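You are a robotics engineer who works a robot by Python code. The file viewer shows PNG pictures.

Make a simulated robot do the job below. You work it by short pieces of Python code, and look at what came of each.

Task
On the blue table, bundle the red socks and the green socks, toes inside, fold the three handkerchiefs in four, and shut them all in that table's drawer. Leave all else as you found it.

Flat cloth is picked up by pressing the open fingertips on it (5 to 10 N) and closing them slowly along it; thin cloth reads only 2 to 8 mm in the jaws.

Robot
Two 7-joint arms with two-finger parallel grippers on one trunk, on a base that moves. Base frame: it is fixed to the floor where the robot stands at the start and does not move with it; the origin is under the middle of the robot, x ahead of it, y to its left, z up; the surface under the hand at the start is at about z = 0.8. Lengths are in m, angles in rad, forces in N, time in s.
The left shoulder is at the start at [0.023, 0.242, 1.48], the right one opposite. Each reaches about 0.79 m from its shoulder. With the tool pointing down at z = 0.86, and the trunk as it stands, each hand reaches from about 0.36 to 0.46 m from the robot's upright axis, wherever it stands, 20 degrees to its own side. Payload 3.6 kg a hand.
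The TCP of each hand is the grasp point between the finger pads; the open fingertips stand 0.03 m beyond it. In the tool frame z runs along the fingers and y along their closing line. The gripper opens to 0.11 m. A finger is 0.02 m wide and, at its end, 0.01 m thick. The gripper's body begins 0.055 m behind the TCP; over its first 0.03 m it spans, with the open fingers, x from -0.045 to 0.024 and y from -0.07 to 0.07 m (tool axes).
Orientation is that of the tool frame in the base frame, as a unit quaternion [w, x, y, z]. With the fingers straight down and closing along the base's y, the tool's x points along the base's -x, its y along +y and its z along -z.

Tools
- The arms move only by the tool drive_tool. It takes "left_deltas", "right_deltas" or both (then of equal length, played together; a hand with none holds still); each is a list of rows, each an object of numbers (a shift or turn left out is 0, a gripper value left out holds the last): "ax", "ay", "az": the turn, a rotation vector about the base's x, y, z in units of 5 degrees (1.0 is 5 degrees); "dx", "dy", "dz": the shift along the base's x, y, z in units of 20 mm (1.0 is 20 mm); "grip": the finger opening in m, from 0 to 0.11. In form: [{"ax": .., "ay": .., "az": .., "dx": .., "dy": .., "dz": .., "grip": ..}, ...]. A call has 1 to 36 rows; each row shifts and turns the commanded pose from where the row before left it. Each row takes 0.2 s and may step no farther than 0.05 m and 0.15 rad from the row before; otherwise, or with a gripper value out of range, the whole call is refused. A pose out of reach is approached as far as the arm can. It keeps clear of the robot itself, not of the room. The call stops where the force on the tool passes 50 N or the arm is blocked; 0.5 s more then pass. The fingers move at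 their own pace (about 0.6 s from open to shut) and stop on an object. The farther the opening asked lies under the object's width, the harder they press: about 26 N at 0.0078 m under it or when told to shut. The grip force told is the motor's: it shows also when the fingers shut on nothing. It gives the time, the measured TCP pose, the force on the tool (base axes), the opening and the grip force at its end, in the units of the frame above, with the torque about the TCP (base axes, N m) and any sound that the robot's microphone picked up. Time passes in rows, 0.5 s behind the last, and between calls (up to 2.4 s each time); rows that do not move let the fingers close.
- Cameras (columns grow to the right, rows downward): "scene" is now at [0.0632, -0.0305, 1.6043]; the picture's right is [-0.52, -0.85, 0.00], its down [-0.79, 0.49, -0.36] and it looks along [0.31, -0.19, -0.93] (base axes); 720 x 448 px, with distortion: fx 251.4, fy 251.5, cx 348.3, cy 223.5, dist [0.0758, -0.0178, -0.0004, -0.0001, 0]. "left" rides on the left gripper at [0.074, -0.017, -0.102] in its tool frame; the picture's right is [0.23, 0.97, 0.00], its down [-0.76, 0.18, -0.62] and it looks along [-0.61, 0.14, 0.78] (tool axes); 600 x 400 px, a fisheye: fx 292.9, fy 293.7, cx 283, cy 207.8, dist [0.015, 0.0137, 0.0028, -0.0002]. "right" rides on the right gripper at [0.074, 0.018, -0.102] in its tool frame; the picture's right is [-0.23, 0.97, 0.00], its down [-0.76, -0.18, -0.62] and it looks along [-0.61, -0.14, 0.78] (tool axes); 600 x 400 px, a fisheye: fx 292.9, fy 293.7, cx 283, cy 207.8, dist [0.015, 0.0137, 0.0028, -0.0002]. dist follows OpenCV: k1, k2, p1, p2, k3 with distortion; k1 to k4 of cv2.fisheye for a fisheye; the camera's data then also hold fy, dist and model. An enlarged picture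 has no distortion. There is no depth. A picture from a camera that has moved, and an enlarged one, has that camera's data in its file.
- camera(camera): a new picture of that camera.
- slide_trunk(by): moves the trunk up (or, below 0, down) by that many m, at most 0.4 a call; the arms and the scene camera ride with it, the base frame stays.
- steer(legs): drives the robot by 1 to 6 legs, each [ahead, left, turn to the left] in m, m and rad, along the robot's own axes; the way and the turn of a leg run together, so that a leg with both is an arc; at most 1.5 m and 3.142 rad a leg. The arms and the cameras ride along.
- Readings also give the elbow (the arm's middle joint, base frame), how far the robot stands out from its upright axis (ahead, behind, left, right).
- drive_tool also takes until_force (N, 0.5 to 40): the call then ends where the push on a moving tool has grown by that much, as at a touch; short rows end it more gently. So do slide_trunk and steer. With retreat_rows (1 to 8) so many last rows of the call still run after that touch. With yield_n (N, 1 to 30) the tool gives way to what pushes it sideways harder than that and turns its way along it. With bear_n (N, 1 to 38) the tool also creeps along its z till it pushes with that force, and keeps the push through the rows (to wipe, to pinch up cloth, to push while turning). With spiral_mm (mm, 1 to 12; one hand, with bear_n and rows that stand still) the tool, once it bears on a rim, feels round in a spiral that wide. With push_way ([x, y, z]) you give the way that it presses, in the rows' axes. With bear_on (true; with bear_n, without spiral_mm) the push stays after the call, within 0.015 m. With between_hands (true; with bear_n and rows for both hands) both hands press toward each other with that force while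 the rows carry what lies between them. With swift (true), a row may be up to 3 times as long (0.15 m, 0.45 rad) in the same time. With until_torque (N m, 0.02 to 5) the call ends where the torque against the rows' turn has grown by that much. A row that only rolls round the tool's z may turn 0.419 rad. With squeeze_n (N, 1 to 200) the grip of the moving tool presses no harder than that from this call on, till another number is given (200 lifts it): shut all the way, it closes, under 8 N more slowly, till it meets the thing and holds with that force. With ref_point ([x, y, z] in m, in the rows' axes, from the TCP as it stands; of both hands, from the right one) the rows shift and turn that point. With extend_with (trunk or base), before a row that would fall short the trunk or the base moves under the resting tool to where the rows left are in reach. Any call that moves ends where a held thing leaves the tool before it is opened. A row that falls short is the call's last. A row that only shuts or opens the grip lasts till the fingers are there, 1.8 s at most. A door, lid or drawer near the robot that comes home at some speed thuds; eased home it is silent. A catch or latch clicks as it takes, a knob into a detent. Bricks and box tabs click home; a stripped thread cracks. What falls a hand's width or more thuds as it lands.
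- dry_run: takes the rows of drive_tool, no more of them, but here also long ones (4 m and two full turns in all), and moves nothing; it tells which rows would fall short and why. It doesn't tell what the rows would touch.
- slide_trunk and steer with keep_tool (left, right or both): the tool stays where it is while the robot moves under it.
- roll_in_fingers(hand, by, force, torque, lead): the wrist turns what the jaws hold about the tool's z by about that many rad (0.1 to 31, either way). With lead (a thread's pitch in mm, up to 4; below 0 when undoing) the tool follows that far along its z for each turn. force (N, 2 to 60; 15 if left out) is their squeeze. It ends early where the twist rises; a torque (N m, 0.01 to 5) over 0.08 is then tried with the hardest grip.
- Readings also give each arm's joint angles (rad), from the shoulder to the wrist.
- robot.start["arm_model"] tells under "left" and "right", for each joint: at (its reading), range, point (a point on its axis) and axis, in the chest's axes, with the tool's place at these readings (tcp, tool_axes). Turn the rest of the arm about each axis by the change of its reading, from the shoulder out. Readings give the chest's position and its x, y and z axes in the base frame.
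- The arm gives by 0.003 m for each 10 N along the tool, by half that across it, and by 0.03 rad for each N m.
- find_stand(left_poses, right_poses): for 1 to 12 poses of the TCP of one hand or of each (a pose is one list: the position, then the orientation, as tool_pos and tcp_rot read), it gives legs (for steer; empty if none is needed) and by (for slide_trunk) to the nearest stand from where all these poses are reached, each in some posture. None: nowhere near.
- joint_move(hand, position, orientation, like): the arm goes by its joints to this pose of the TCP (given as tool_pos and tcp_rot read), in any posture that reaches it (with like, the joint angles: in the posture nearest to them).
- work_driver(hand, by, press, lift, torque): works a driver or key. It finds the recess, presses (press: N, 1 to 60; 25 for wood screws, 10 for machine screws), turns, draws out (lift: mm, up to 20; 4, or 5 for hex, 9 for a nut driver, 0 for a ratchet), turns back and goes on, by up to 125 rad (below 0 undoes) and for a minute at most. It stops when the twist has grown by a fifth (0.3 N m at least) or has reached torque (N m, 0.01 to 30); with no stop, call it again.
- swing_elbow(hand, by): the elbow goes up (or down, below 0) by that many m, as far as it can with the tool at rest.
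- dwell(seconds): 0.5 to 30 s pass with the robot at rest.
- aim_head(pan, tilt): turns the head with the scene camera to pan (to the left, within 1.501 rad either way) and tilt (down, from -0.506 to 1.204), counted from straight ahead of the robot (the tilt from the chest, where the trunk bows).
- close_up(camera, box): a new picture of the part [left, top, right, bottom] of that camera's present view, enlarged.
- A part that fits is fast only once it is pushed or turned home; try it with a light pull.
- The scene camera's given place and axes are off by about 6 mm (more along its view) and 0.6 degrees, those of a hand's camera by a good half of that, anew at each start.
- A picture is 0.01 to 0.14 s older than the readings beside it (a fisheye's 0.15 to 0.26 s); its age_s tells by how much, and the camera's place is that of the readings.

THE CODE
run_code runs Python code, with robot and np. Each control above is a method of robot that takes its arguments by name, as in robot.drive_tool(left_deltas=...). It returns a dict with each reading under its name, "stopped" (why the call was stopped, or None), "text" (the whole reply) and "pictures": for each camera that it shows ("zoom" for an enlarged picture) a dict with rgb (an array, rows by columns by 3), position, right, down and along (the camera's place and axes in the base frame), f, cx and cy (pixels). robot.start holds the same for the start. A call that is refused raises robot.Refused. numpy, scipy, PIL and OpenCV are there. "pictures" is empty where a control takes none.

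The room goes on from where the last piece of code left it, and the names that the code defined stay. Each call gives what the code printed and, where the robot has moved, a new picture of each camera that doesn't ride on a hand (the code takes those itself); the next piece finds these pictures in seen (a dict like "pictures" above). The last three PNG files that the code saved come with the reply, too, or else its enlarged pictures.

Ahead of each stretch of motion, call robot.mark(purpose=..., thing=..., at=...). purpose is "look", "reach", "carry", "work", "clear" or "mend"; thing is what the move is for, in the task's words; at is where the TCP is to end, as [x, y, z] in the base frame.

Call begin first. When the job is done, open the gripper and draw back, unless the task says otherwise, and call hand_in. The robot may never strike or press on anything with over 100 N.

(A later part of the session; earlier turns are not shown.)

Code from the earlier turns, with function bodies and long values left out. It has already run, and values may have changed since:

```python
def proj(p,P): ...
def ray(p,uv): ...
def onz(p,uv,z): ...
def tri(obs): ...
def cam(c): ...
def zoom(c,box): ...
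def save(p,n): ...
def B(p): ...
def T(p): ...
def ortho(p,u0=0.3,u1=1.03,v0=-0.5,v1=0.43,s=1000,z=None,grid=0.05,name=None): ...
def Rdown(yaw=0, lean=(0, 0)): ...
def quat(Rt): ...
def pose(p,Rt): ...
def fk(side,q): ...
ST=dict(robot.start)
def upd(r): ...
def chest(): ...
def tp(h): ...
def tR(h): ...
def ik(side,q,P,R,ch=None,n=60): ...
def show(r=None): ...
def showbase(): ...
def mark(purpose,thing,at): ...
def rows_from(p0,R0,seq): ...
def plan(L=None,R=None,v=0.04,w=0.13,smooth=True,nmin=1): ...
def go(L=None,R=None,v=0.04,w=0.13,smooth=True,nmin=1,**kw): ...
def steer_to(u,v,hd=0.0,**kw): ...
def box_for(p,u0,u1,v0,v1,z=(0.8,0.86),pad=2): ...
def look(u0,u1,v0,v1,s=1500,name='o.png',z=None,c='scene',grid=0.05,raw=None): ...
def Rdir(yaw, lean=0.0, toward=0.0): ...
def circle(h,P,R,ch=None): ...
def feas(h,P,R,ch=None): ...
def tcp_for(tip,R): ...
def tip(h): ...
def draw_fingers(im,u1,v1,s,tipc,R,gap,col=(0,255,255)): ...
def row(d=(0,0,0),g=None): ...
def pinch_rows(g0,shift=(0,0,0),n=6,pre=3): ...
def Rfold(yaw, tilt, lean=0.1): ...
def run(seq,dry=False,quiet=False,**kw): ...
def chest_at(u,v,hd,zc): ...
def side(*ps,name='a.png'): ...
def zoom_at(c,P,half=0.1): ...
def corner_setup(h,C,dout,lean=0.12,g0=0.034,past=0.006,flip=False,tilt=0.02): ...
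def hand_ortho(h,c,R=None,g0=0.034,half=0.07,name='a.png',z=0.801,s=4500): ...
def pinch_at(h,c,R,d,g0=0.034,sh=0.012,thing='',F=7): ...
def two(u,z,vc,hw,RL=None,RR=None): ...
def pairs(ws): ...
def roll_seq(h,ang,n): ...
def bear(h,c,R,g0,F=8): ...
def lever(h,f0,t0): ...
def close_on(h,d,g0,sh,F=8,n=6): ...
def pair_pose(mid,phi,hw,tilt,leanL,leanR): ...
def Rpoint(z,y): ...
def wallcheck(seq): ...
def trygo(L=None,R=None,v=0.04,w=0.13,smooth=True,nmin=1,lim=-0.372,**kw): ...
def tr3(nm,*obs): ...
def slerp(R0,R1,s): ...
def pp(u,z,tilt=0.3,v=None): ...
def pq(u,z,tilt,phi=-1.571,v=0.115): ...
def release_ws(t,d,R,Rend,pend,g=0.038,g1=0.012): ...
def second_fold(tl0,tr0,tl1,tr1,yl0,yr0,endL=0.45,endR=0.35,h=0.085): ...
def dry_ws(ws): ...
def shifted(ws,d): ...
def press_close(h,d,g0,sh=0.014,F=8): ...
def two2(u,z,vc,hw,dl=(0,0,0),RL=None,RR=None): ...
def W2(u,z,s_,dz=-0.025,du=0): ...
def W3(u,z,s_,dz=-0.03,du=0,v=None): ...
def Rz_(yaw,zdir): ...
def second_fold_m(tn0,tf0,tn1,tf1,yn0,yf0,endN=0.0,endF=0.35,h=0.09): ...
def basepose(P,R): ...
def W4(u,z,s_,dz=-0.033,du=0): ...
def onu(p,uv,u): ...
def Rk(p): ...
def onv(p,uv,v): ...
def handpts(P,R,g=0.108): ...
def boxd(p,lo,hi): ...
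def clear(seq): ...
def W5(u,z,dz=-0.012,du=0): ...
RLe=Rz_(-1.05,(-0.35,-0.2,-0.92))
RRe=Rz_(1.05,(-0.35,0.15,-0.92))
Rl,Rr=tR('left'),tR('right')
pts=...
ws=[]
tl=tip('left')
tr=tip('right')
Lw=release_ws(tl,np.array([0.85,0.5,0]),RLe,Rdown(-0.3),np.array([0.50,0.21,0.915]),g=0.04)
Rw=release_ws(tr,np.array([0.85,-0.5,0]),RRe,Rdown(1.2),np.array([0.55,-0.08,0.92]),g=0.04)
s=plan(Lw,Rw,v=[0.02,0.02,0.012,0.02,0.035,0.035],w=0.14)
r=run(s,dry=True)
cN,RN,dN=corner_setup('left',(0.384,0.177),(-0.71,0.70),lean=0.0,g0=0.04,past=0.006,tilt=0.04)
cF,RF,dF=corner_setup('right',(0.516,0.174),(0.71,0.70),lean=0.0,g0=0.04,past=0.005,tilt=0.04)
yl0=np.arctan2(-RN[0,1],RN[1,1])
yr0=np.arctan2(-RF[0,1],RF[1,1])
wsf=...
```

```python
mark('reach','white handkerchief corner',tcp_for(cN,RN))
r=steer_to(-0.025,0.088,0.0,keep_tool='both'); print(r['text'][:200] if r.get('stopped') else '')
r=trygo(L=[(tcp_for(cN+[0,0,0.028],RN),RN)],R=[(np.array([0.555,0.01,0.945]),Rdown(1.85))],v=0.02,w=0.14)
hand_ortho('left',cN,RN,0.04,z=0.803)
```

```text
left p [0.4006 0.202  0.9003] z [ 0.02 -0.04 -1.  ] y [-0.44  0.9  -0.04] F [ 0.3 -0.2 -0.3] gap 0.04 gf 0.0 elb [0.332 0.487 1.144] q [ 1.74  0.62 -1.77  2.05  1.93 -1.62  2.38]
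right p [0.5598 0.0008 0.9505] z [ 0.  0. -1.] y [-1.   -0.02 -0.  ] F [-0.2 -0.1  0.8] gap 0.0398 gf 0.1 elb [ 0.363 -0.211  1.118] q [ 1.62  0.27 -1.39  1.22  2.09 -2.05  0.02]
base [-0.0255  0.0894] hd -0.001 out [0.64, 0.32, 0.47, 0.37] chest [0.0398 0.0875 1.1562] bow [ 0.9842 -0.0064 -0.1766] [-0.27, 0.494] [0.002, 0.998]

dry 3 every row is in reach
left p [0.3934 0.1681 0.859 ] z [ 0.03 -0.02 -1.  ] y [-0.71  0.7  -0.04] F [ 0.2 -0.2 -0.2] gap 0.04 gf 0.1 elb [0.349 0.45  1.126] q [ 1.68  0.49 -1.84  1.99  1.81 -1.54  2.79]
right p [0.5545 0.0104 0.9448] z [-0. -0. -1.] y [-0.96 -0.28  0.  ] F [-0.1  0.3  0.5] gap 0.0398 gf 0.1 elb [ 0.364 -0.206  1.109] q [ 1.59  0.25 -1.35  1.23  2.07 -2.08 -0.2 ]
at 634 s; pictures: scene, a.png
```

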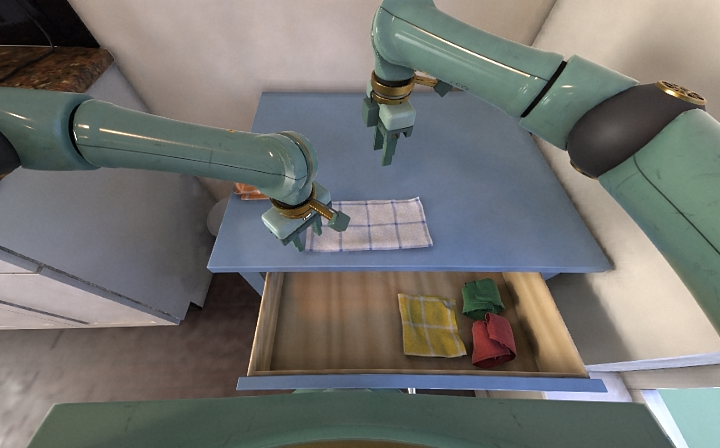

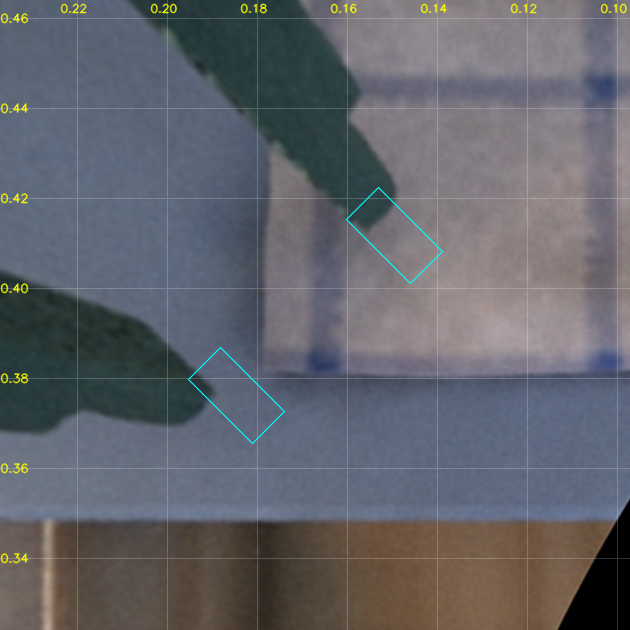

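```python
cN,RN,dN=corner_setup('left',(0.381,0.179),(-0.71,0.70),lean=0.0,g0=0.039,past=0.007,tilt=0.04)
mark('work','white handkerchief corner',tcp_for(cN,RN))
go(L=[(tcp_for(cN-RN[:,2]*0.007,RN),RN)],R=[(np.array([0.552,0.02,0.94]),Rdown(2.1))],v=0.012,w=0.14,quiet=True)
press_close('left',dN,0.039,sh=0.016)
zl=zoom('left',[190,70,380,260])
if ST['left_finger_gap']<0.006:
    tn0=tip('left')+[0,0,0.010]; RNb=Rdir(yl0,0.6,-0.4); Rm=slerp(tR('left'),RNb,0.6)
    mark('reach','white handkerchief corner',tcp_for(cF,RF))
    r=trygo(L=[(tcp_for(tn0,Rm),Rm),(tcp_for(tn0,RNb),RNb),(tcp_for(tn0,RNb),RNb)],R=[(np.array([0.545,0.06,0.925]),RF),(np.array([0.53,0.115,0.895]),RF),(tcp_for(cF+[0,0,0.028],RF),RF)],v=0.025)
    side(zl,hand_ortho('right',cF,RF,0.04,z=0.803,name=None),name='a.png')
else: save(zl,'a.png')
```

```text
tip [0.3896 0.1703 0.7986] f [ -0.    1.5 -10.1] t [-0.268  0.059 -0.014] lever y 0.022 x 0.006 ytilt -0.035
left gap 0.0023 gf 25.8 tip [0.4007 0.159  0.7991] None
dry 9 every row is in reach
left p [0.3853 0.1654 0.8311] z [ 0.52 -0.22 -0.82] y [-0.56  0.64 -0.53] F [ 0.4 -0.4 -0.1] gap 0.0021 gf 26.0 elb [0.282 0.497 1.007] q [ 1.17  0.66 -1.62  2.28  0.87 -1.65  2.99]
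right p [0.5062 0.1652 0.8592] z [-0.03 -0.03 -1.  ] y [-0.71 -0.7   0.04] F [-0.   0.1  0.5] gap 0.0398 gf 0.1 elb [ 0.344 -0.066  1.063] q [ 1.42 -0.2  -1.37  0.88  1.81 -1.96 -0.66]
at 640 s; pictures: scene, a.png
```

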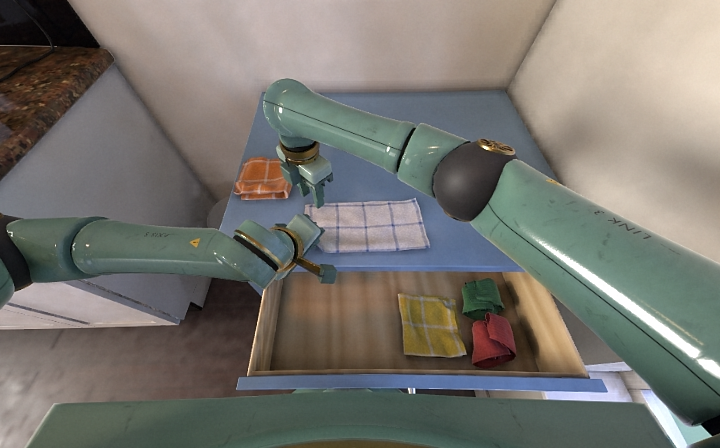

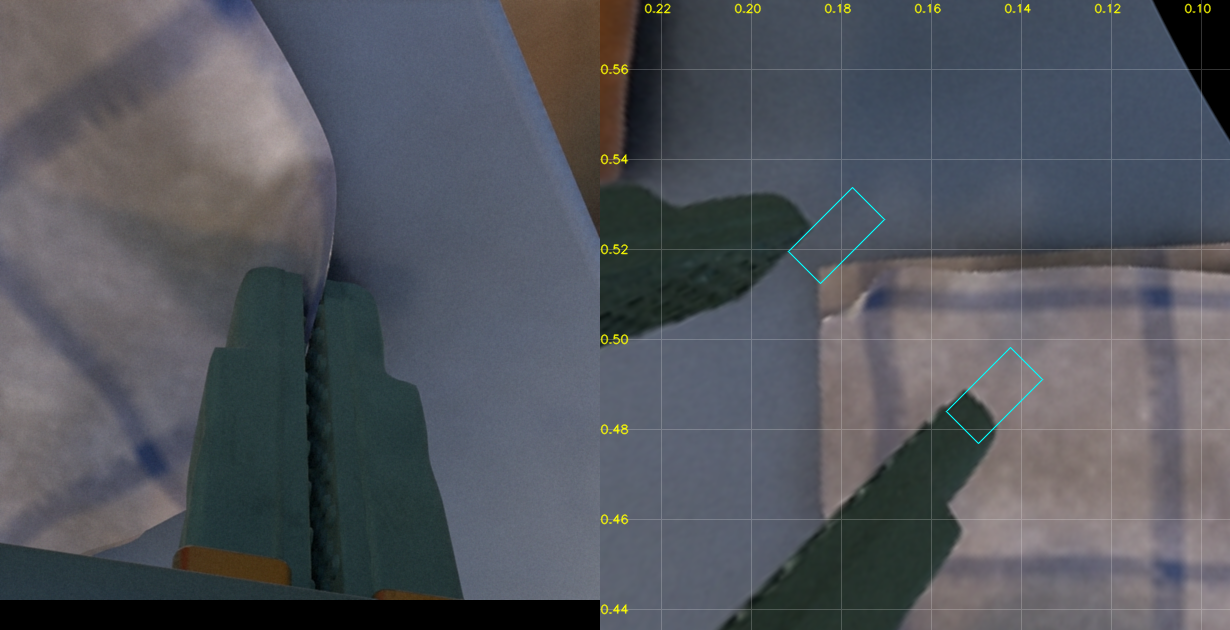

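```python
cF,RF,dF=corner_setup('right',(0.516,0.185),(0.69,0.72),lean=0.0,g0=0.042,past=0.005,tilt=0.04)
mark('work','white handkerchief corner',tcp_for(cF,RF))
r=trygo(R=[(tcp_for(cF+[0,0,0.02],RF),RF,0.043),(tcp_for(cF+[0,0,0.007],RF),RF)],v=0.013,quiet=True)
press_close('right',dF,0.043,sh=0.017)
save(zoom('right',[190,70,380,260]),'a.png')
```

```text
dry 2 every row is in reach
tip [0.5051 0.173  0.7996] f [ 0.5  2.9 -8.6] t [0.037 0.068 0.032] lever y -0.014 x 0.006 ytilt 0.034
right gap 0.0046 gf 2.8 tip [0.494  0.1621 0.8004] None
at 644 s; pictures: scene, a.png
```

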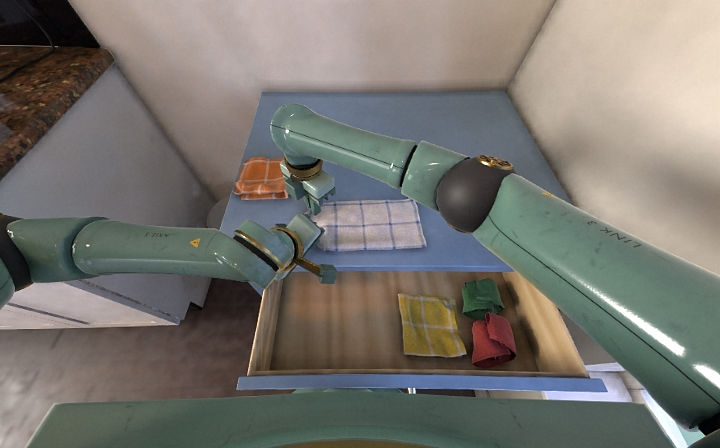

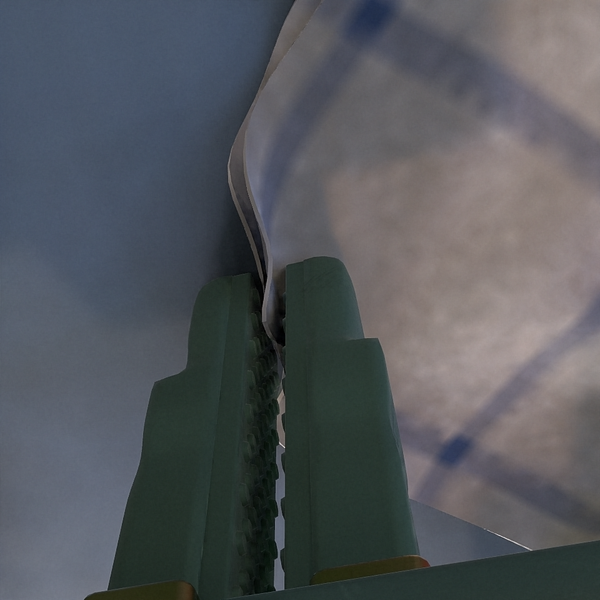

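```python
tn0=tip('left'); tf0=tip('right')+[0,0,0.003]
yr0=np.arctan2(-RF[0,1],RF[1,1])
tn1=np.array([0.412,-0.072,0.818]); tf1=np.array([0.504,-0.067,0.817])
wsf=second_fold(tn0,tf0,tn1,tf1,yl0,yr0,endL=0,h=0.09)
dry_ws(wsf)
mark('work','white handkerchief',wsf[-1][0][0])
r=trygo(**pairs(wsf[:-1]),v=0.025,w=0.13)
side(cam('left'),cam('right'),name='a.png')
side(hand_ortho('left',(0.42,-0.05),name=None,half=0.08,s=4000,z=0.803),hand_ortho('right',(0.49,-0.05),name=None,half=0.08,s=4000,z=0.803),name='b.png')
print(tip('left'),tip('right'))
```

```text
every row is in reach
wall -0.31700432236923193
dry 16 every row is in reach
left p [ 0.3951 -0.0665  0.8733] z [ 0.56 -0.   -0.83] y [0.56 0.74 0.38] F [ 1.2 -0.3  0.5] gap 0.0023 gf 26.2 elb [0.331 0.22  1.04 ] q [ 1.36 -0.26 -1.66  1.54  1.33 -2.12  1.76]
right p [ 0.5074 -0.0723  0.8727] z [-0.14  0.3  -0.94] y [ 0.67 -0.67 -0.31] F [-0.7  0.6  0.7] gap 0.0023 gf 25.9 elb [ 0.294 -0.284  0.995] q [ 1.09  0.49 -0.83  1.46  2.02 -2.17 -2.42]
[ 0.412  -0.0666  0.8485] [ 0.5033 -0.0632  0.8444]
at 648 s; pictures: scene, a.png, b.png
```

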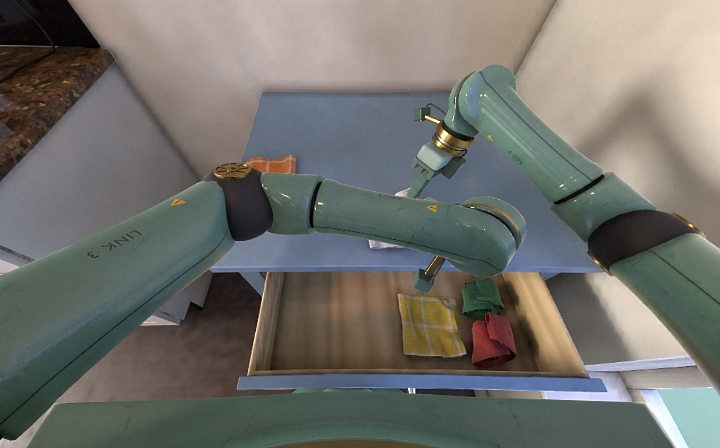

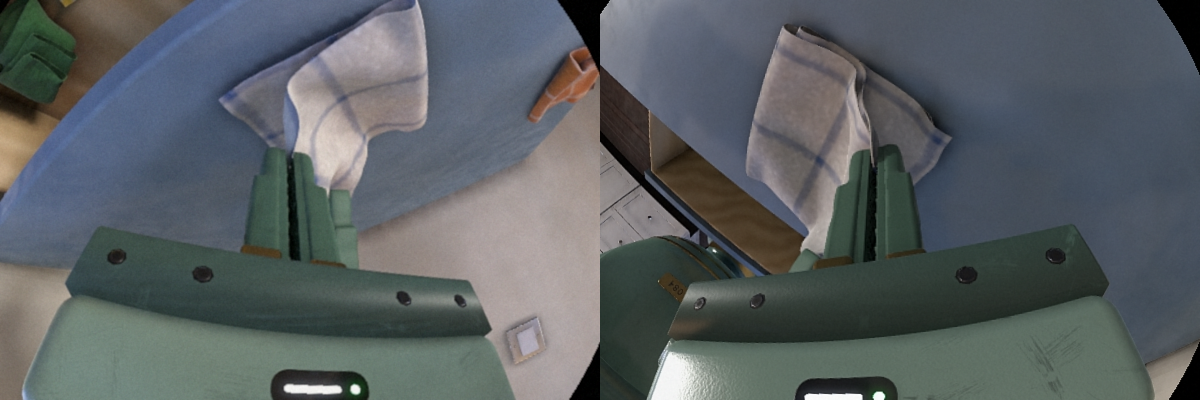

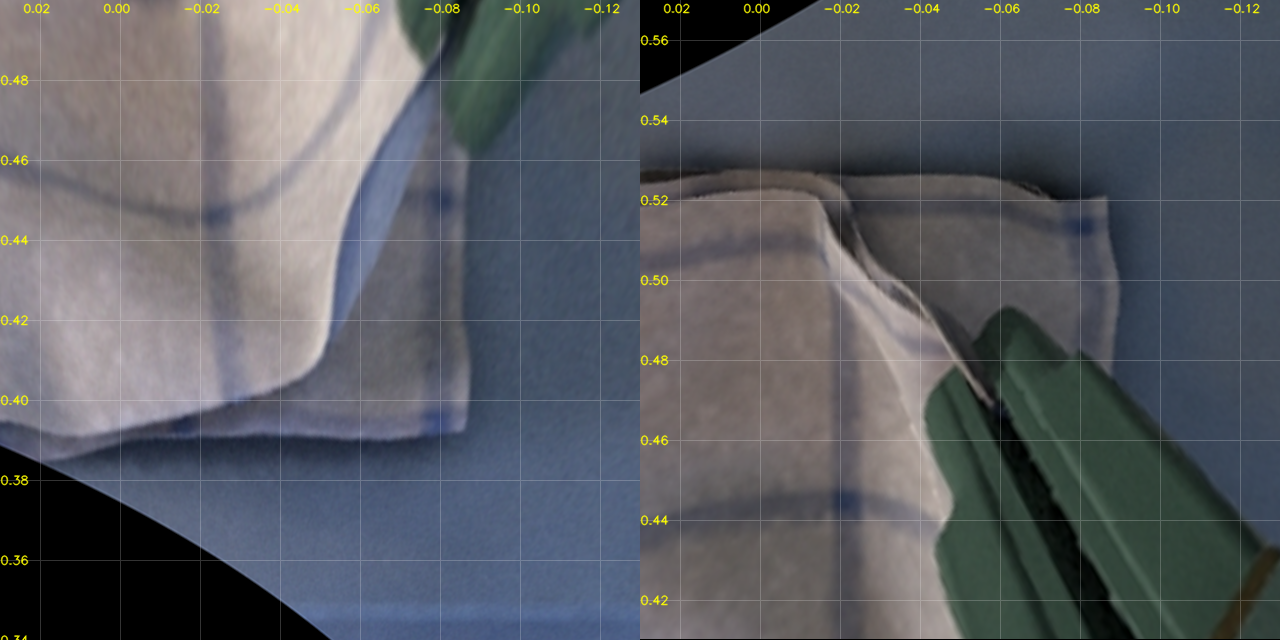

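```python
tn1=np.array([0.406,-0.061,0.816]); tf1=np.array([0.498,-0.066,0.815])
RN1=wsf[-1][0][1]; RF1=wsf[-1][1][1]
mark('work','white handkerchief',tcp_for(tn1,RN1))
r=trygo(L=[(tcp_for(tn1,RN1),RN1)],R=[(tcp_for(tf1,RF1),RF1)],v=0.012,quiet=True)
dl=np.array([-0.8,-0.5,0]); dr=np.array([0.8,-0.55,0])
cO,RO,dO=corner_setup('left',(0.525,0.292),(-1.0,0.03),lean=0.0,g0=0.045,past=0.005,tilt=0.03,flip=True)
Lw=release_ws(tn1,dl,RN1,Rdir(-0.85,0.4,0),np.array([0.35,-0.01,0.915]),g=0.036)
Rw=release_ws(tf1,dr,RF1,Rdown(3.4),np.array([0.53,-0.11,0.92]),g=0.036)
Lw+=[(np.array([0.48,0.23,0.92]),RO,0.045),(tcp_for(cO+[0,0,0.055],RO),RO)]; Rw+=[(np.array([0.49,-0.10,0.94]),Rdown(2.3),0.045),(np.array([0.47,-0.10,0.93]),Rdown(1.9))]
s=plan(Lw,Rw,v=[0.02,0.02,0.012,0.02,0.03,0.04,0.03],w=0.14); print(wallcheck(s)); r=run(s,dry=True)
if 'every row' in r['text'] and wallcheck(s)>-0.372:
    mark('clear','white handkerchief',Lw[-1][0]); run(s)
    zz=look(0.33,0.70,-0.15,0.39,s=1800,name='b.png',z=0.805); side(cam('left'),cam('right'),name='a.png')
    hand_ortho('left',(0.58,0.29),half=0.09,s=3500,z=0.806,name='c.png')
```

```text
dry 3 every row is in reach
-0.3402117107214735
dry 24 every row is in reach
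left p [0.5416 0.2921 0.8853] z [ 0.03 -0.01 -1.  ] y [ 1.   -0.03  0.03] F [ 0.6 -0.2 -0.2] gap 0.0453 gf 0.1 elb [0.308 0.459 1.012] q [ 1.16  0.51 -0.88  1.48  1.83 -2.3  -0.04]
right p [ 0.4709 -0.0996  0.9292] z [ 0. -0. -1.] y [-0.94 -0.33 -0.  ] F [-0.3 -0.   1. ] gap 0.0453 gf 0.1 elb [ 0.305 -0.336  1.095] q [ 1.49  0.7  -1.34  1.81  2.08 -2.06 -0.15]
at 655 s; pictures: scene, b.png, a.png, c.png
```

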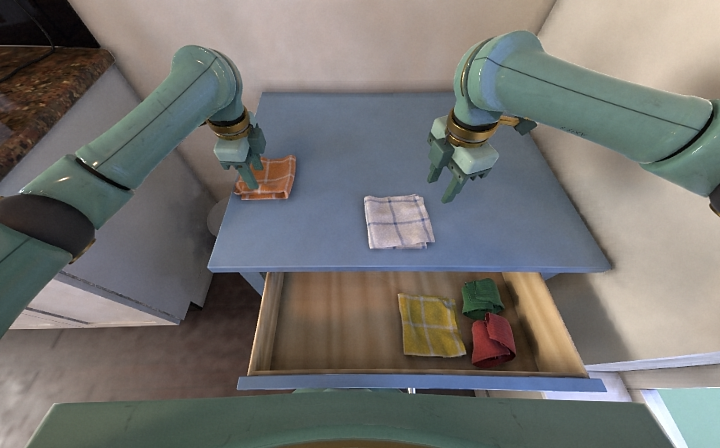

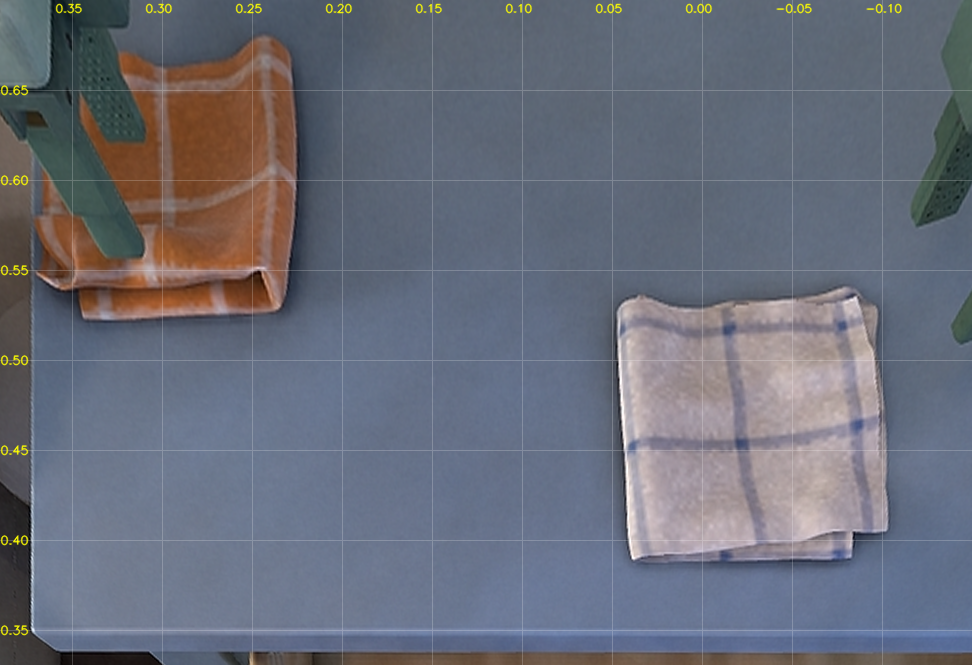

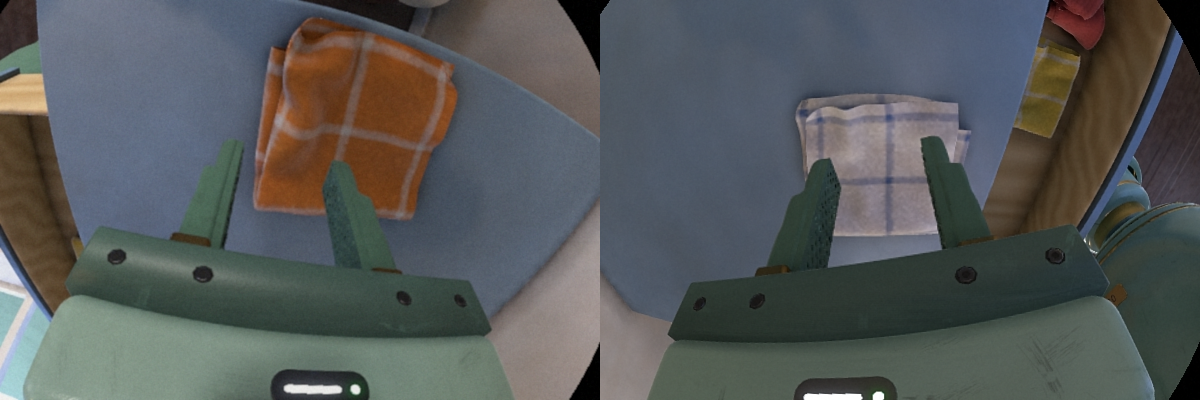

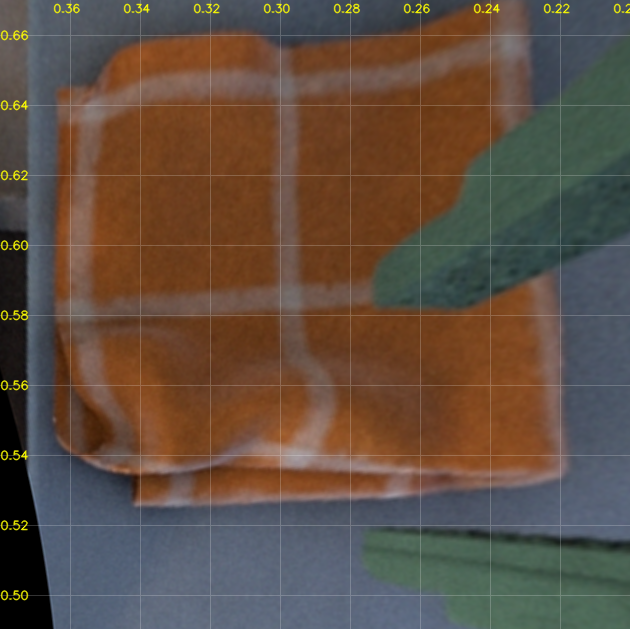

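```python
cO,RO,dO=corner_setup('left',(0.528,0.290),(-1.0,0.02),lean=0.0,g0=0.045,past=0.005,tilt=0.03,flip=True)
def orange_path(tl):
    Ra=Rfold(-1.55,0.35,0); Rb=Rfold(-0.9,tl,0); Rc=Rfold(0,tl,0)
    P=[((0.555,0.29,0.865),Ra),((0.54,0.285,0.925),Ra),((0.47,0.26,0.945),Rb),((0.35,0.22,0.945),Rc),((0.272,0.205,0.93),Rc),((0.267,0.215,0.85),Rc),((0.268,0.228,0.795),Rc)]
    Q=[((0.269,0.229,0.777),Rc),((0.27,0.217,0.758),Rc),((0.271,0.193,0.728),Rc),((0.273,0.162,0.694),Rc),((0.275,0.14,0.67),Rc),((0.276,0.13,0.66),Rc)]
    return [(tcp_for(p,R),R) for p,R in P],[(tcp_for(p,R),R) for p,R in Q]
for tl in (0.55,0.4):
    A_,B_=orange_path(tl); rel=[(B_[-1][0]+[0,-0.04,0.02],B_[-1][1])]
    s={'left':[(a,b,None) for a,b in [(tcp_for(cO,RO),RO)]+A_+B_+rel]}
    print(tl,robot.dry_run(left_deltas=rows_from(tp('left'),tR('left'),s['left']))['text'][:400],clear(s['left']))
    print(feas('left',*B_[-1])); print(feas('left',*A_[4]))
```

```text
0.55 left hand would fall short: row 6, 7, 8, 9, 10, 11, 12, 13, 14, 15 (row 6: the arm would meet the robot's body; short by 0.014 m and 0.0 rad; another posture of the arm reaches the last pose; with extend_with the robot looks for a place from which the rows are in reach) {('body', 'top'): np.float64(0.026), ('house', 'top'): np.float64(0.023), ('cam', 'front'): np.float64(0.007)}
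l d=0.489 worst=0.028 err=0.000 elb=[0.27 0.29 0.92] q=[ 0.92 -0.01 -1.72  1.44  1.77 -2.52  2.61]
l d=0.321 worst=0.023 err=0.000 elb=[0.37 0.34 1.22] q=[ 1.98  0.14 -1.88  2.21  2.56 -2.12  2.74]
0.4 left hand would fall short: row 6, 7, 8, 9, 10, 11, 12, 13, 14, 15 (row 6: the arm would meet the robot's body; short by 0.01 m and 0.0 rad; another posture of the arm reaches the last pose; with extend_with the robot looks for a place from which the rows are in reach) {('body', 'top'): np.float64(0.026), ('house', 'top'): np.float64(0.023), ('cam', 'front'): np.float64(0.007)}
l d=0.461 worst=0.025 err=0.000 elb=[0.25 0.33 0.9 ] q=[ 0.83  0.1  -1.58  1.6   1.59 -2.45  2.49]
l d=0.299 worst=0.022 err=0.000 elb=[0.37 0.38 1.2 ] q=[ 1.91  0.28 -1.79  2.3   2.46 -2.1   2.72]
at 655 s; pictures: scene
```

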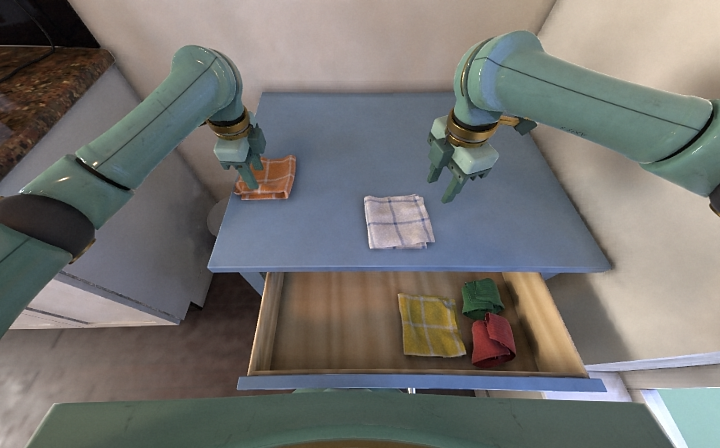

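```python
for sh in ([0.045,0,0],[0.07,0,0],[0.045,-0.04,0]):
  for tl in (0.5,):
    A_,B_=orange_path(tl); rel=[(B_[-1][0]+[0,-0.04,0.02],B_[-1][1])]
    s={'left':[(a+np.array(sh),b,None) for a,b in [(tcp_for(cO,RO),RO)]+A_+B_+rel]}
    print(sh,tl,robot.dry_run(left_deltas=rows_from(tp('left'),tR('left'),s['left']))['text'][:200])
```

```text
[0.045, 0, 0] 0.5 every row is in reach
[0.07, 0, 0] 0.5 every row is in reach
[0.045, -0.04, 0] 0.5 every row is in reach
at 655 s; pictures: scene
```

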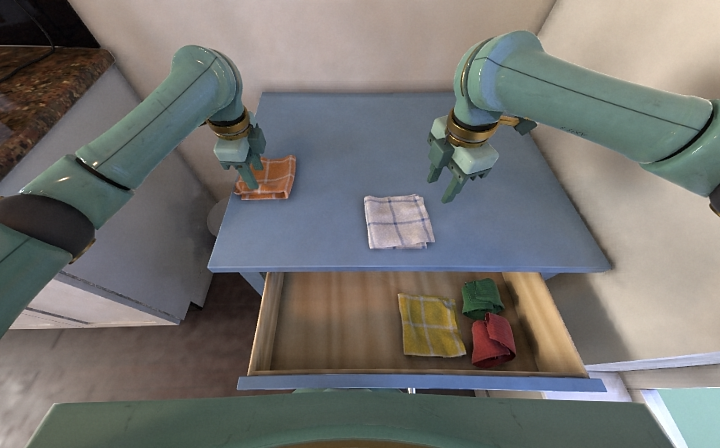

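```python
mark('reach','orange handkerchief',tcp_for(cO,RO))
r=steer_to(-0.078,0.115,0.0,keep_tool='both')
r=trygo(L=[(tcp_for(cO+[0,0,0.03],RO),RO,0.045)],v=0.014)
side(hand_ortho('left',cO,RO,0.045,z=0.806,name=None),cam('left'),name='a.png')
```

```text
left p [0.5407 0.2919 0.8857] z [ 0.03 -0.   -1.  ] y [ 1.   -0.03  0.03] F [ 0.  -0.1 -0.2] gap 0.0453 gf 0.1 elb [0.284 0.431 1.028] q [ 1.26  0.32 -0.87  1.14  1.68 -2.22 -0.23]
right p [ 0.4698 -0.0993  0.9298] z [ 0. -0. -1.] y [-0.94 -0.33 -0.  ] F [-0.6 -0.1  0.5] gap 0.0453 gf 0.1 elb [ 0.26  -0.297  1.094] q [ 1.49  0.66 -1.3   1.57  2.06 -2.07 -0.35]
base [-0.0797  0.1144] hd -0.007 out [0.67, 0.32, 0.4, 0.48] chest [-0.0135  0.1142  1.1572] bow [ 0.9843 -0.0064 -0.1761] [-0.27, 0.493] [0.002, 0.998]
dry 2 every row is in reach
left p [0.5451 0.2904 0.861 ] z [ 0.03 -0.   -1.  ] y [ 1.   -0.02  0.03] F [ 0.3 -0.1 -0.1] gap 0.0453 gf 0.1 elb [0.282 0.421 1.02 ] q [ 1.23  0.29 -0.87  1.08  1.59 -2.13 -0.31]
right p [ 0.4697 -0.0993  0.9299] z [ 0.01 -0.   -1.  ] y [-0.94 -0.33 -0.  ] F [-0.2  0.   0.5] gap 0.0453 gf 0.1 elb [ 0.26  -0.297  1.094] q [ 1.49  0.66 -1.3   1.57  2.06 -2.07 -0.35]
at 657 s; pictures: scene, a.png
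```

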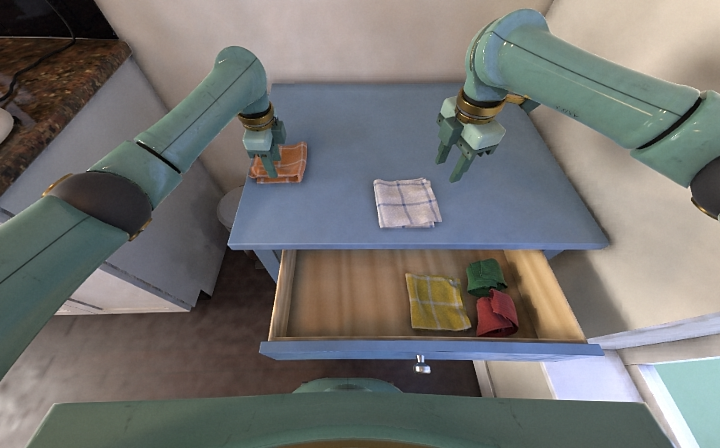

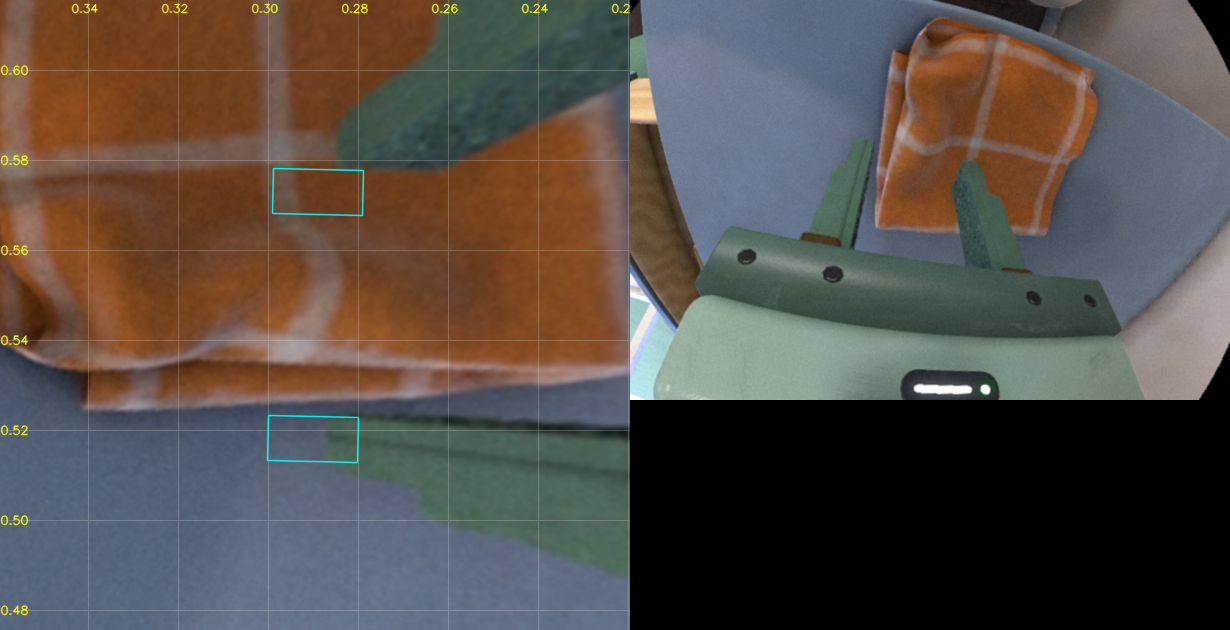

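```python
cO,RO,dO=corner_setup('left',(0.526,0.289),(-1.0,0.02),lean=0.0,g0=0.045,past=0.007,tilt=0.02,flip=True)
mark('work','orange handkerchief',tcp_for(cO,RO))
go(L=[(tcp_for(cO+[0,0,0.007],RO),RO)],v=0.01,quiet=True)
f0=T(ST['left_force']); t0_=T(ST['left_ft_torque'])
upd(robot.drive_tool(left_deltas=[{}]*6,bear_n=8)); lever('left',f0,t0_)
side(zoom('left',[170,30,420,280]),zoom_at('scene',(0.56,0.29,0.81),0.08),name='a.png')
```

```text
tip [0.5414 0.288  0.798 ] f [ 1.  -1.7 -9.6] t [-0.116  0.013 -0.009] lever y 0.017 x -0.002 ytilt 0.029
at 660 s; pictures: scene, a.png
```

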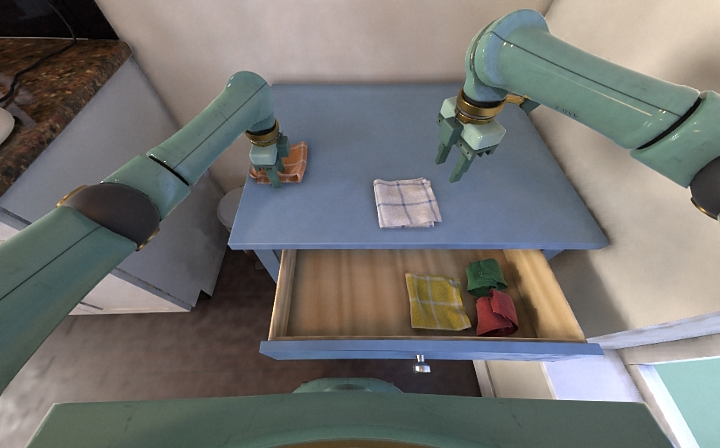

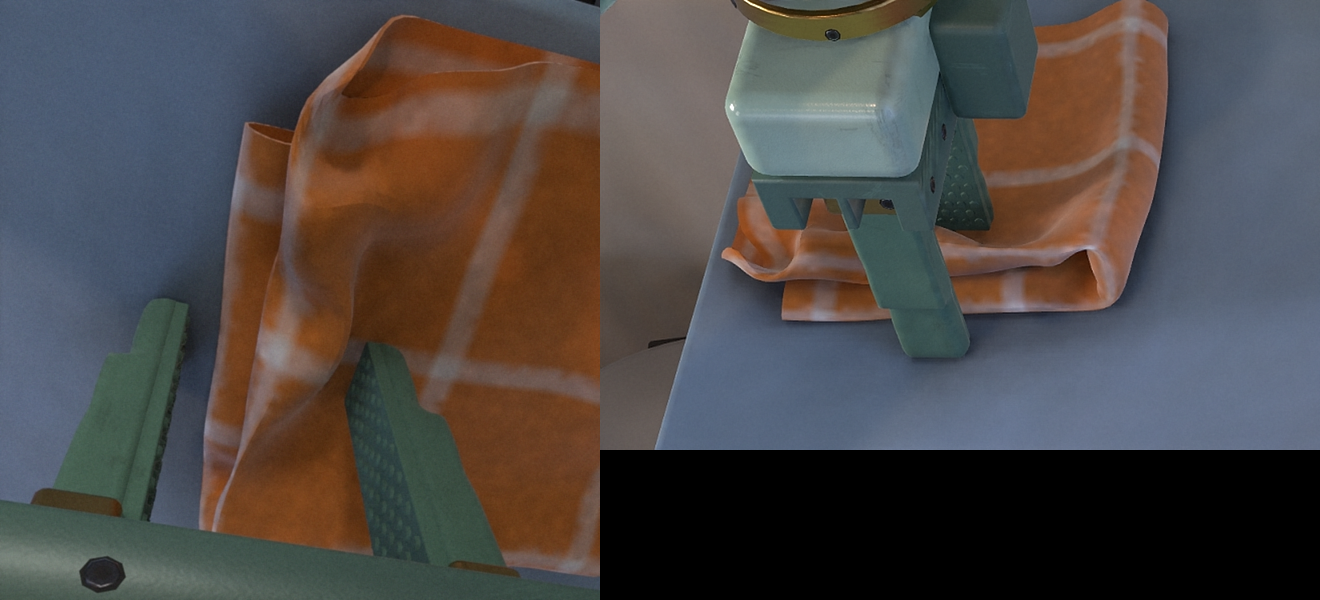

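```python
close_on('left',dO,0.045,0.017,F=8,n=7)
z1=zoom('left',[170,30,420,280])
if 0.002<ST['left_finger_gap']<0.016:
    t0=tip('left'); Ra=Rfold(-1.55,0.35,0)
    mark('carry','orange handkerchief',tcp_for([0.276,0.13,0.66],Ra))
    r=trygo(L=[(tcp_for(t0+[0,0,0.022],slerp(RO,Ra,0.4)),slerp(RO,Ra,0.4)),(tcp_for(t0+[-0.004,-0.004,0.055],Ra),Ra)],v=0.014)
side(z1,zoom('left',[150,0,450,300]),name='a.png'); save(zoom_at('scene',(0.57,0.29,0.83),0.08),'b.png')
```

```text
left gap 0.0053 gf 3.4 tip [0.558  0.2873 0.7987] None
dry 5 every row is in reach
left p [0.5444 0.2834 0.8782] z [ 0.34  0.01 -0.94] y [0.94 0.02 0.34] F [ 0.6 -0.5  0. ] gap 0.0025 gf 25.9 elb [0.258 0.458 0.997] q [ 1.12  0.41 -0.88  1.45  1.32 -1.94 -0.2 ]
right p [ 0.4695 -0.0994  0.9301] z [ 0.01 -0.   -1.  ] y [-0.94 -0.33 -0.  ] F [-0.8  0.2  0.4] gap 0.0453 gf 0.0 elb [ 0.26  -0.297  1.094] q [ 1.49  0.66 -1.3   1.57  2.06 -2.07 -0.35]
at 664 s; pictures: scene, a.png, b.png
```

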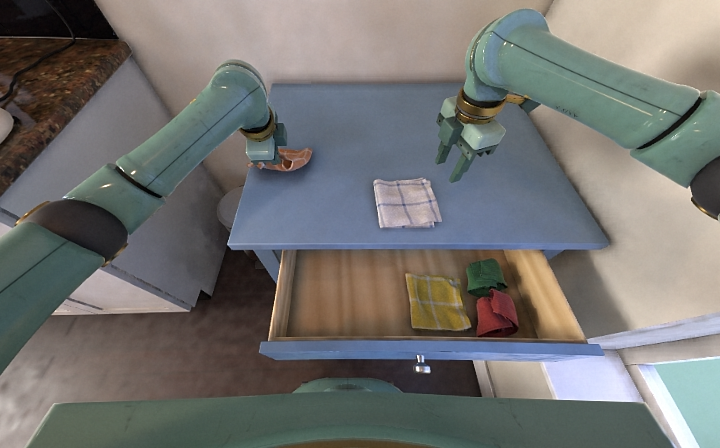

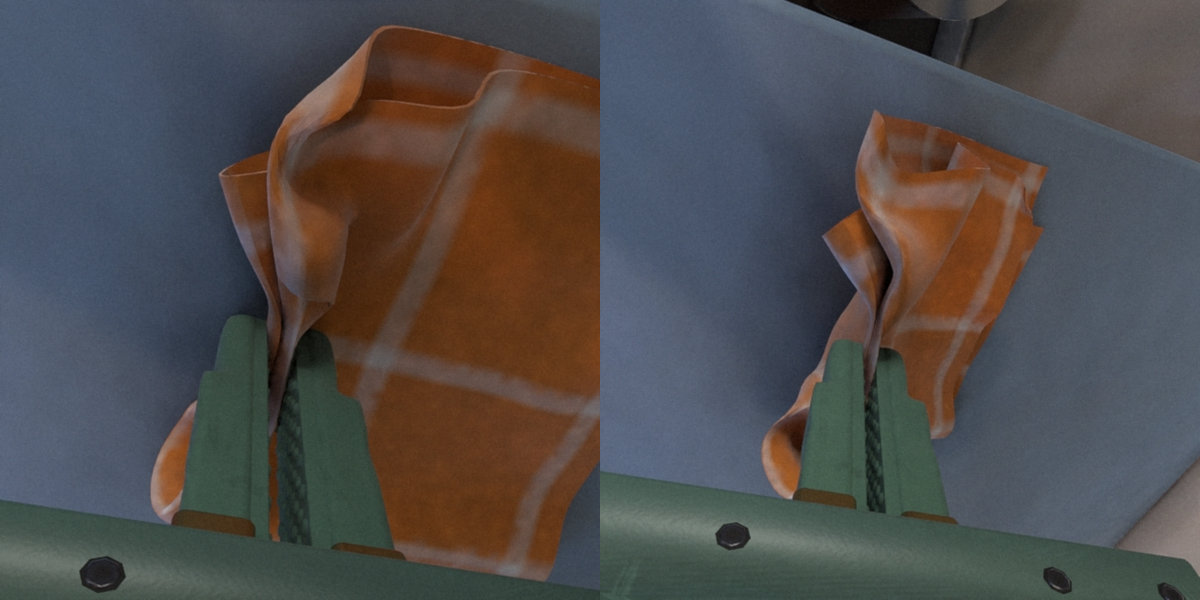

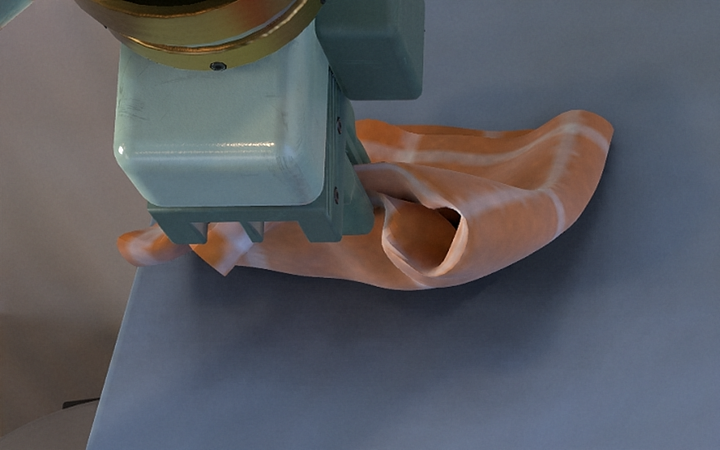

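```python
A_,B_=orange_path(0.5)
Rc=Rfold(0,0.5,0)
r=trygo(L=[A_[1],A_[2],(tcp_for([0.40,0.235,0.945],Rc),Rc)],v=[0.02,0.025,0.025],w=0.12)
ph=cam('left'); ps=zoom_at('scene',(0.40,0.235,0.88),0.11); side(ph,ps,name='a.png'); save(cam('right'),'b.png')
```

```text
dry 18 every row is in reach
left p [0.3994 0.2204 0.9716] z [-0.    0.48 -0.88] y [-0.01  0.88  0.48] F [ 0.7  0.2 -0.3] gap 0.0023 gf 25.5 elb [0.313 0.398 1.203] q [ 1.93  0.23 -1.85  1.64  2.48 -2.3   2.21]
right p [ 0.4695 -0.0995  0.93  ] z [ 0.01 -0.   -1.  ] y [-0.94 -0.33 -0.  ] F [-0.3 -0.1  0.3] gap 0.0453 gf 0.1 elb [ 0.26  -0.298  1.094] q [ 1.49  0.66 -1.3   1.57  2.06 -2.07 -0.34]
at 668 s; pictures: scene, a.png, b.png
```

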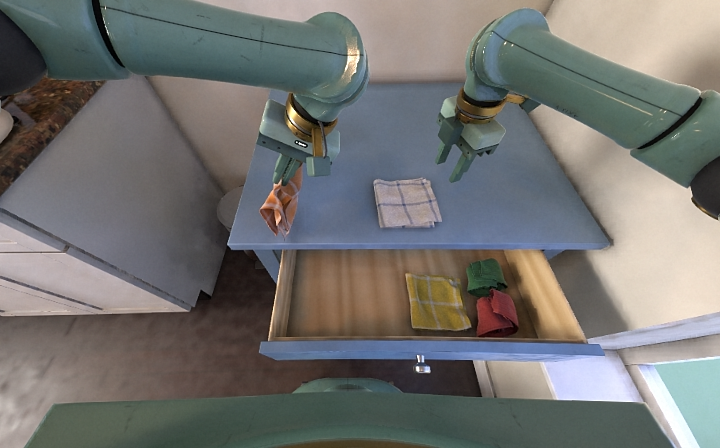

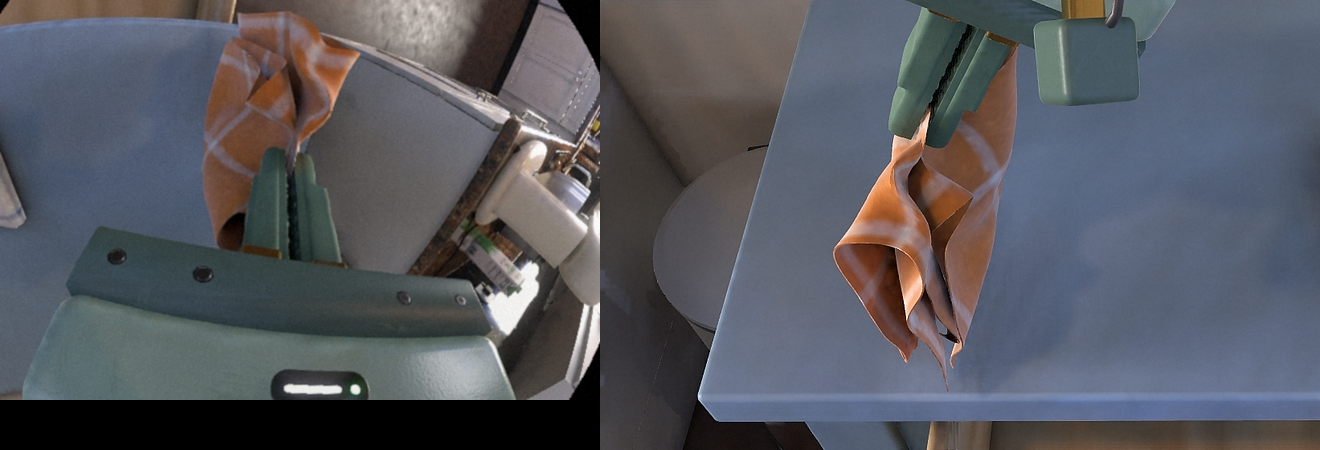

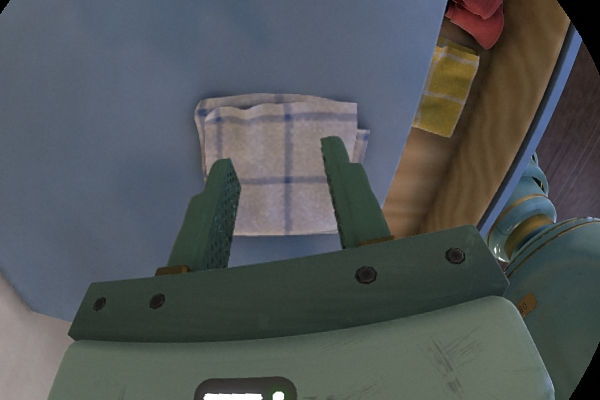

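```python
zl=zoom('left',[190,0,380,190]); save(zl,'a.png')
for uv in [(347,390),(352,368),(306,361),(234,248)]:
    print(uv,[onu(ps,uv,u).round(3) for u in (0.325,0.34)])
print(tr3('top half corner',(ps,(234,248)),(ph,(360,53))))
print(tr3('low',(ps,(347,390)),(ph,(238,14))))
print(tr3('low2',(ps,(352,368)),(ph,(224,44))))
print(tip('left'))
```

```text
(347, 390) [array([0.325, 0.234, 0.854]), array([0.34 , 0.242, 0.827])]
(352, 368) [array([0.325, 0.228, 0.875]), array([0.34 , 0.235, 0.848])]
(306, 361) [array([0.325, 0.246, 0.881]), array([0.34 , 0.255, 0.855])]
(234, 248) [array([0.325, 0.253, 0.964]), array([0.34 , 0.262, 0.943])]
top half corner [0.3359 0.2592 0.948 ] [[1.5, 1.7], [1.1, 1.3]]
[0.3359 0.2592 0.948 ]
low [0.3356 0.2395 0.8352] [[-0.3, -0.1], [-0.2, -0.1]]
[0.3356 0.2395 0.8352]
low2 [0.3651 0.2459 0.8033] [[2.6, 0.9], [1.4, 0.5]]
[0.3651 0.2459 0.8033]
[0.3994 0.2349 0.9453]
at 668 s; pictures: a.png
```

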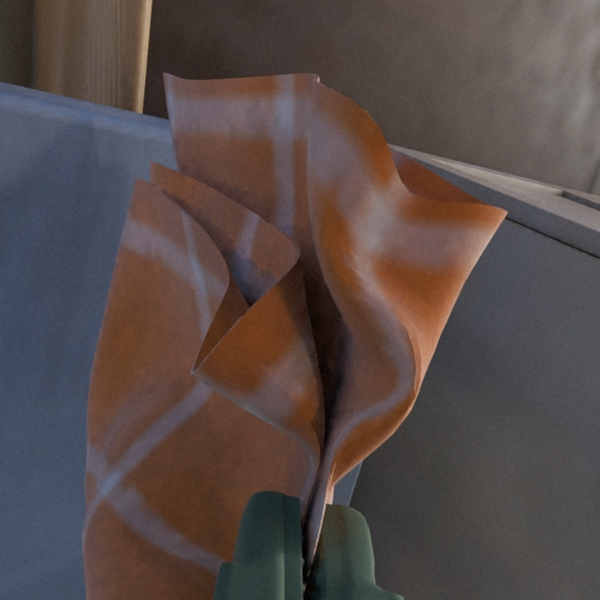

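```python
P=[(0.33,0.22,0.955),(0.27,0.21,0.935),(0.266,0.213,0.86),(0.267,0.222,0.805)]
Q=[(0.268,0.222,0.787),(0.269,0.208,0.763),(0.271,0.185,0.732),(0.273,0.155,0.696),(0.275,0.133,0.671),(0.276,0.122,0.66)]
s=plan(L=[(tcp_for(p,Rc),Rc) for p in P+Q],v=0.03); print(clear(s['left'])); r=run(s,dry=True)
if 'every row' in r['text']:
    mark('carry','orange handkerchief',tcp_for(Q[-1],Rc))
    r=trygo(L=[(tcp_for(p,Rc),Rc) for p in P+Q],v=[0.025,0.025,0.025,0.02,0.012,0.014,0.016,0.016,0.014,0.01])
    side(cam('left'),zoom_at('scene',(0.27,0.17,0.66),0.11),name='a.png')
```

```text
{('body', 'top'): np.float64(0.026), ('house', 'top'): np.float64(0.023), ('cam', 'front'): np.float64(0.007)}
dry 20 every row is in reach
dry 28 every row is in reach
left p [0.2751 0.1086 0.6859] z [ 0.    0.48 -0.88] y [0.   0.88 0.48] F [ 0.4  0.3 -0.1] gap 0.0025 gf 26.0 elb [0.26  0.271 0.99 ] q [ 1.22 -0.18 -2.01  1.22  1.83 -1.98  2.26]
right p [ 0.4694 -0.0996  0.93  ] z [ 0.01 -0.   -1.  ] y [-0.94 -0.33 -0.  ] F [-0.3 -0.1  0.4] gap 0.0453 gf 0.1 elb [ 0.26  -0.298  1.094] q [ 1.49  0.66 -1.3   1.57  2.06 -2.07 -0.34]
at 674 s; pictures: scene, a.png
```

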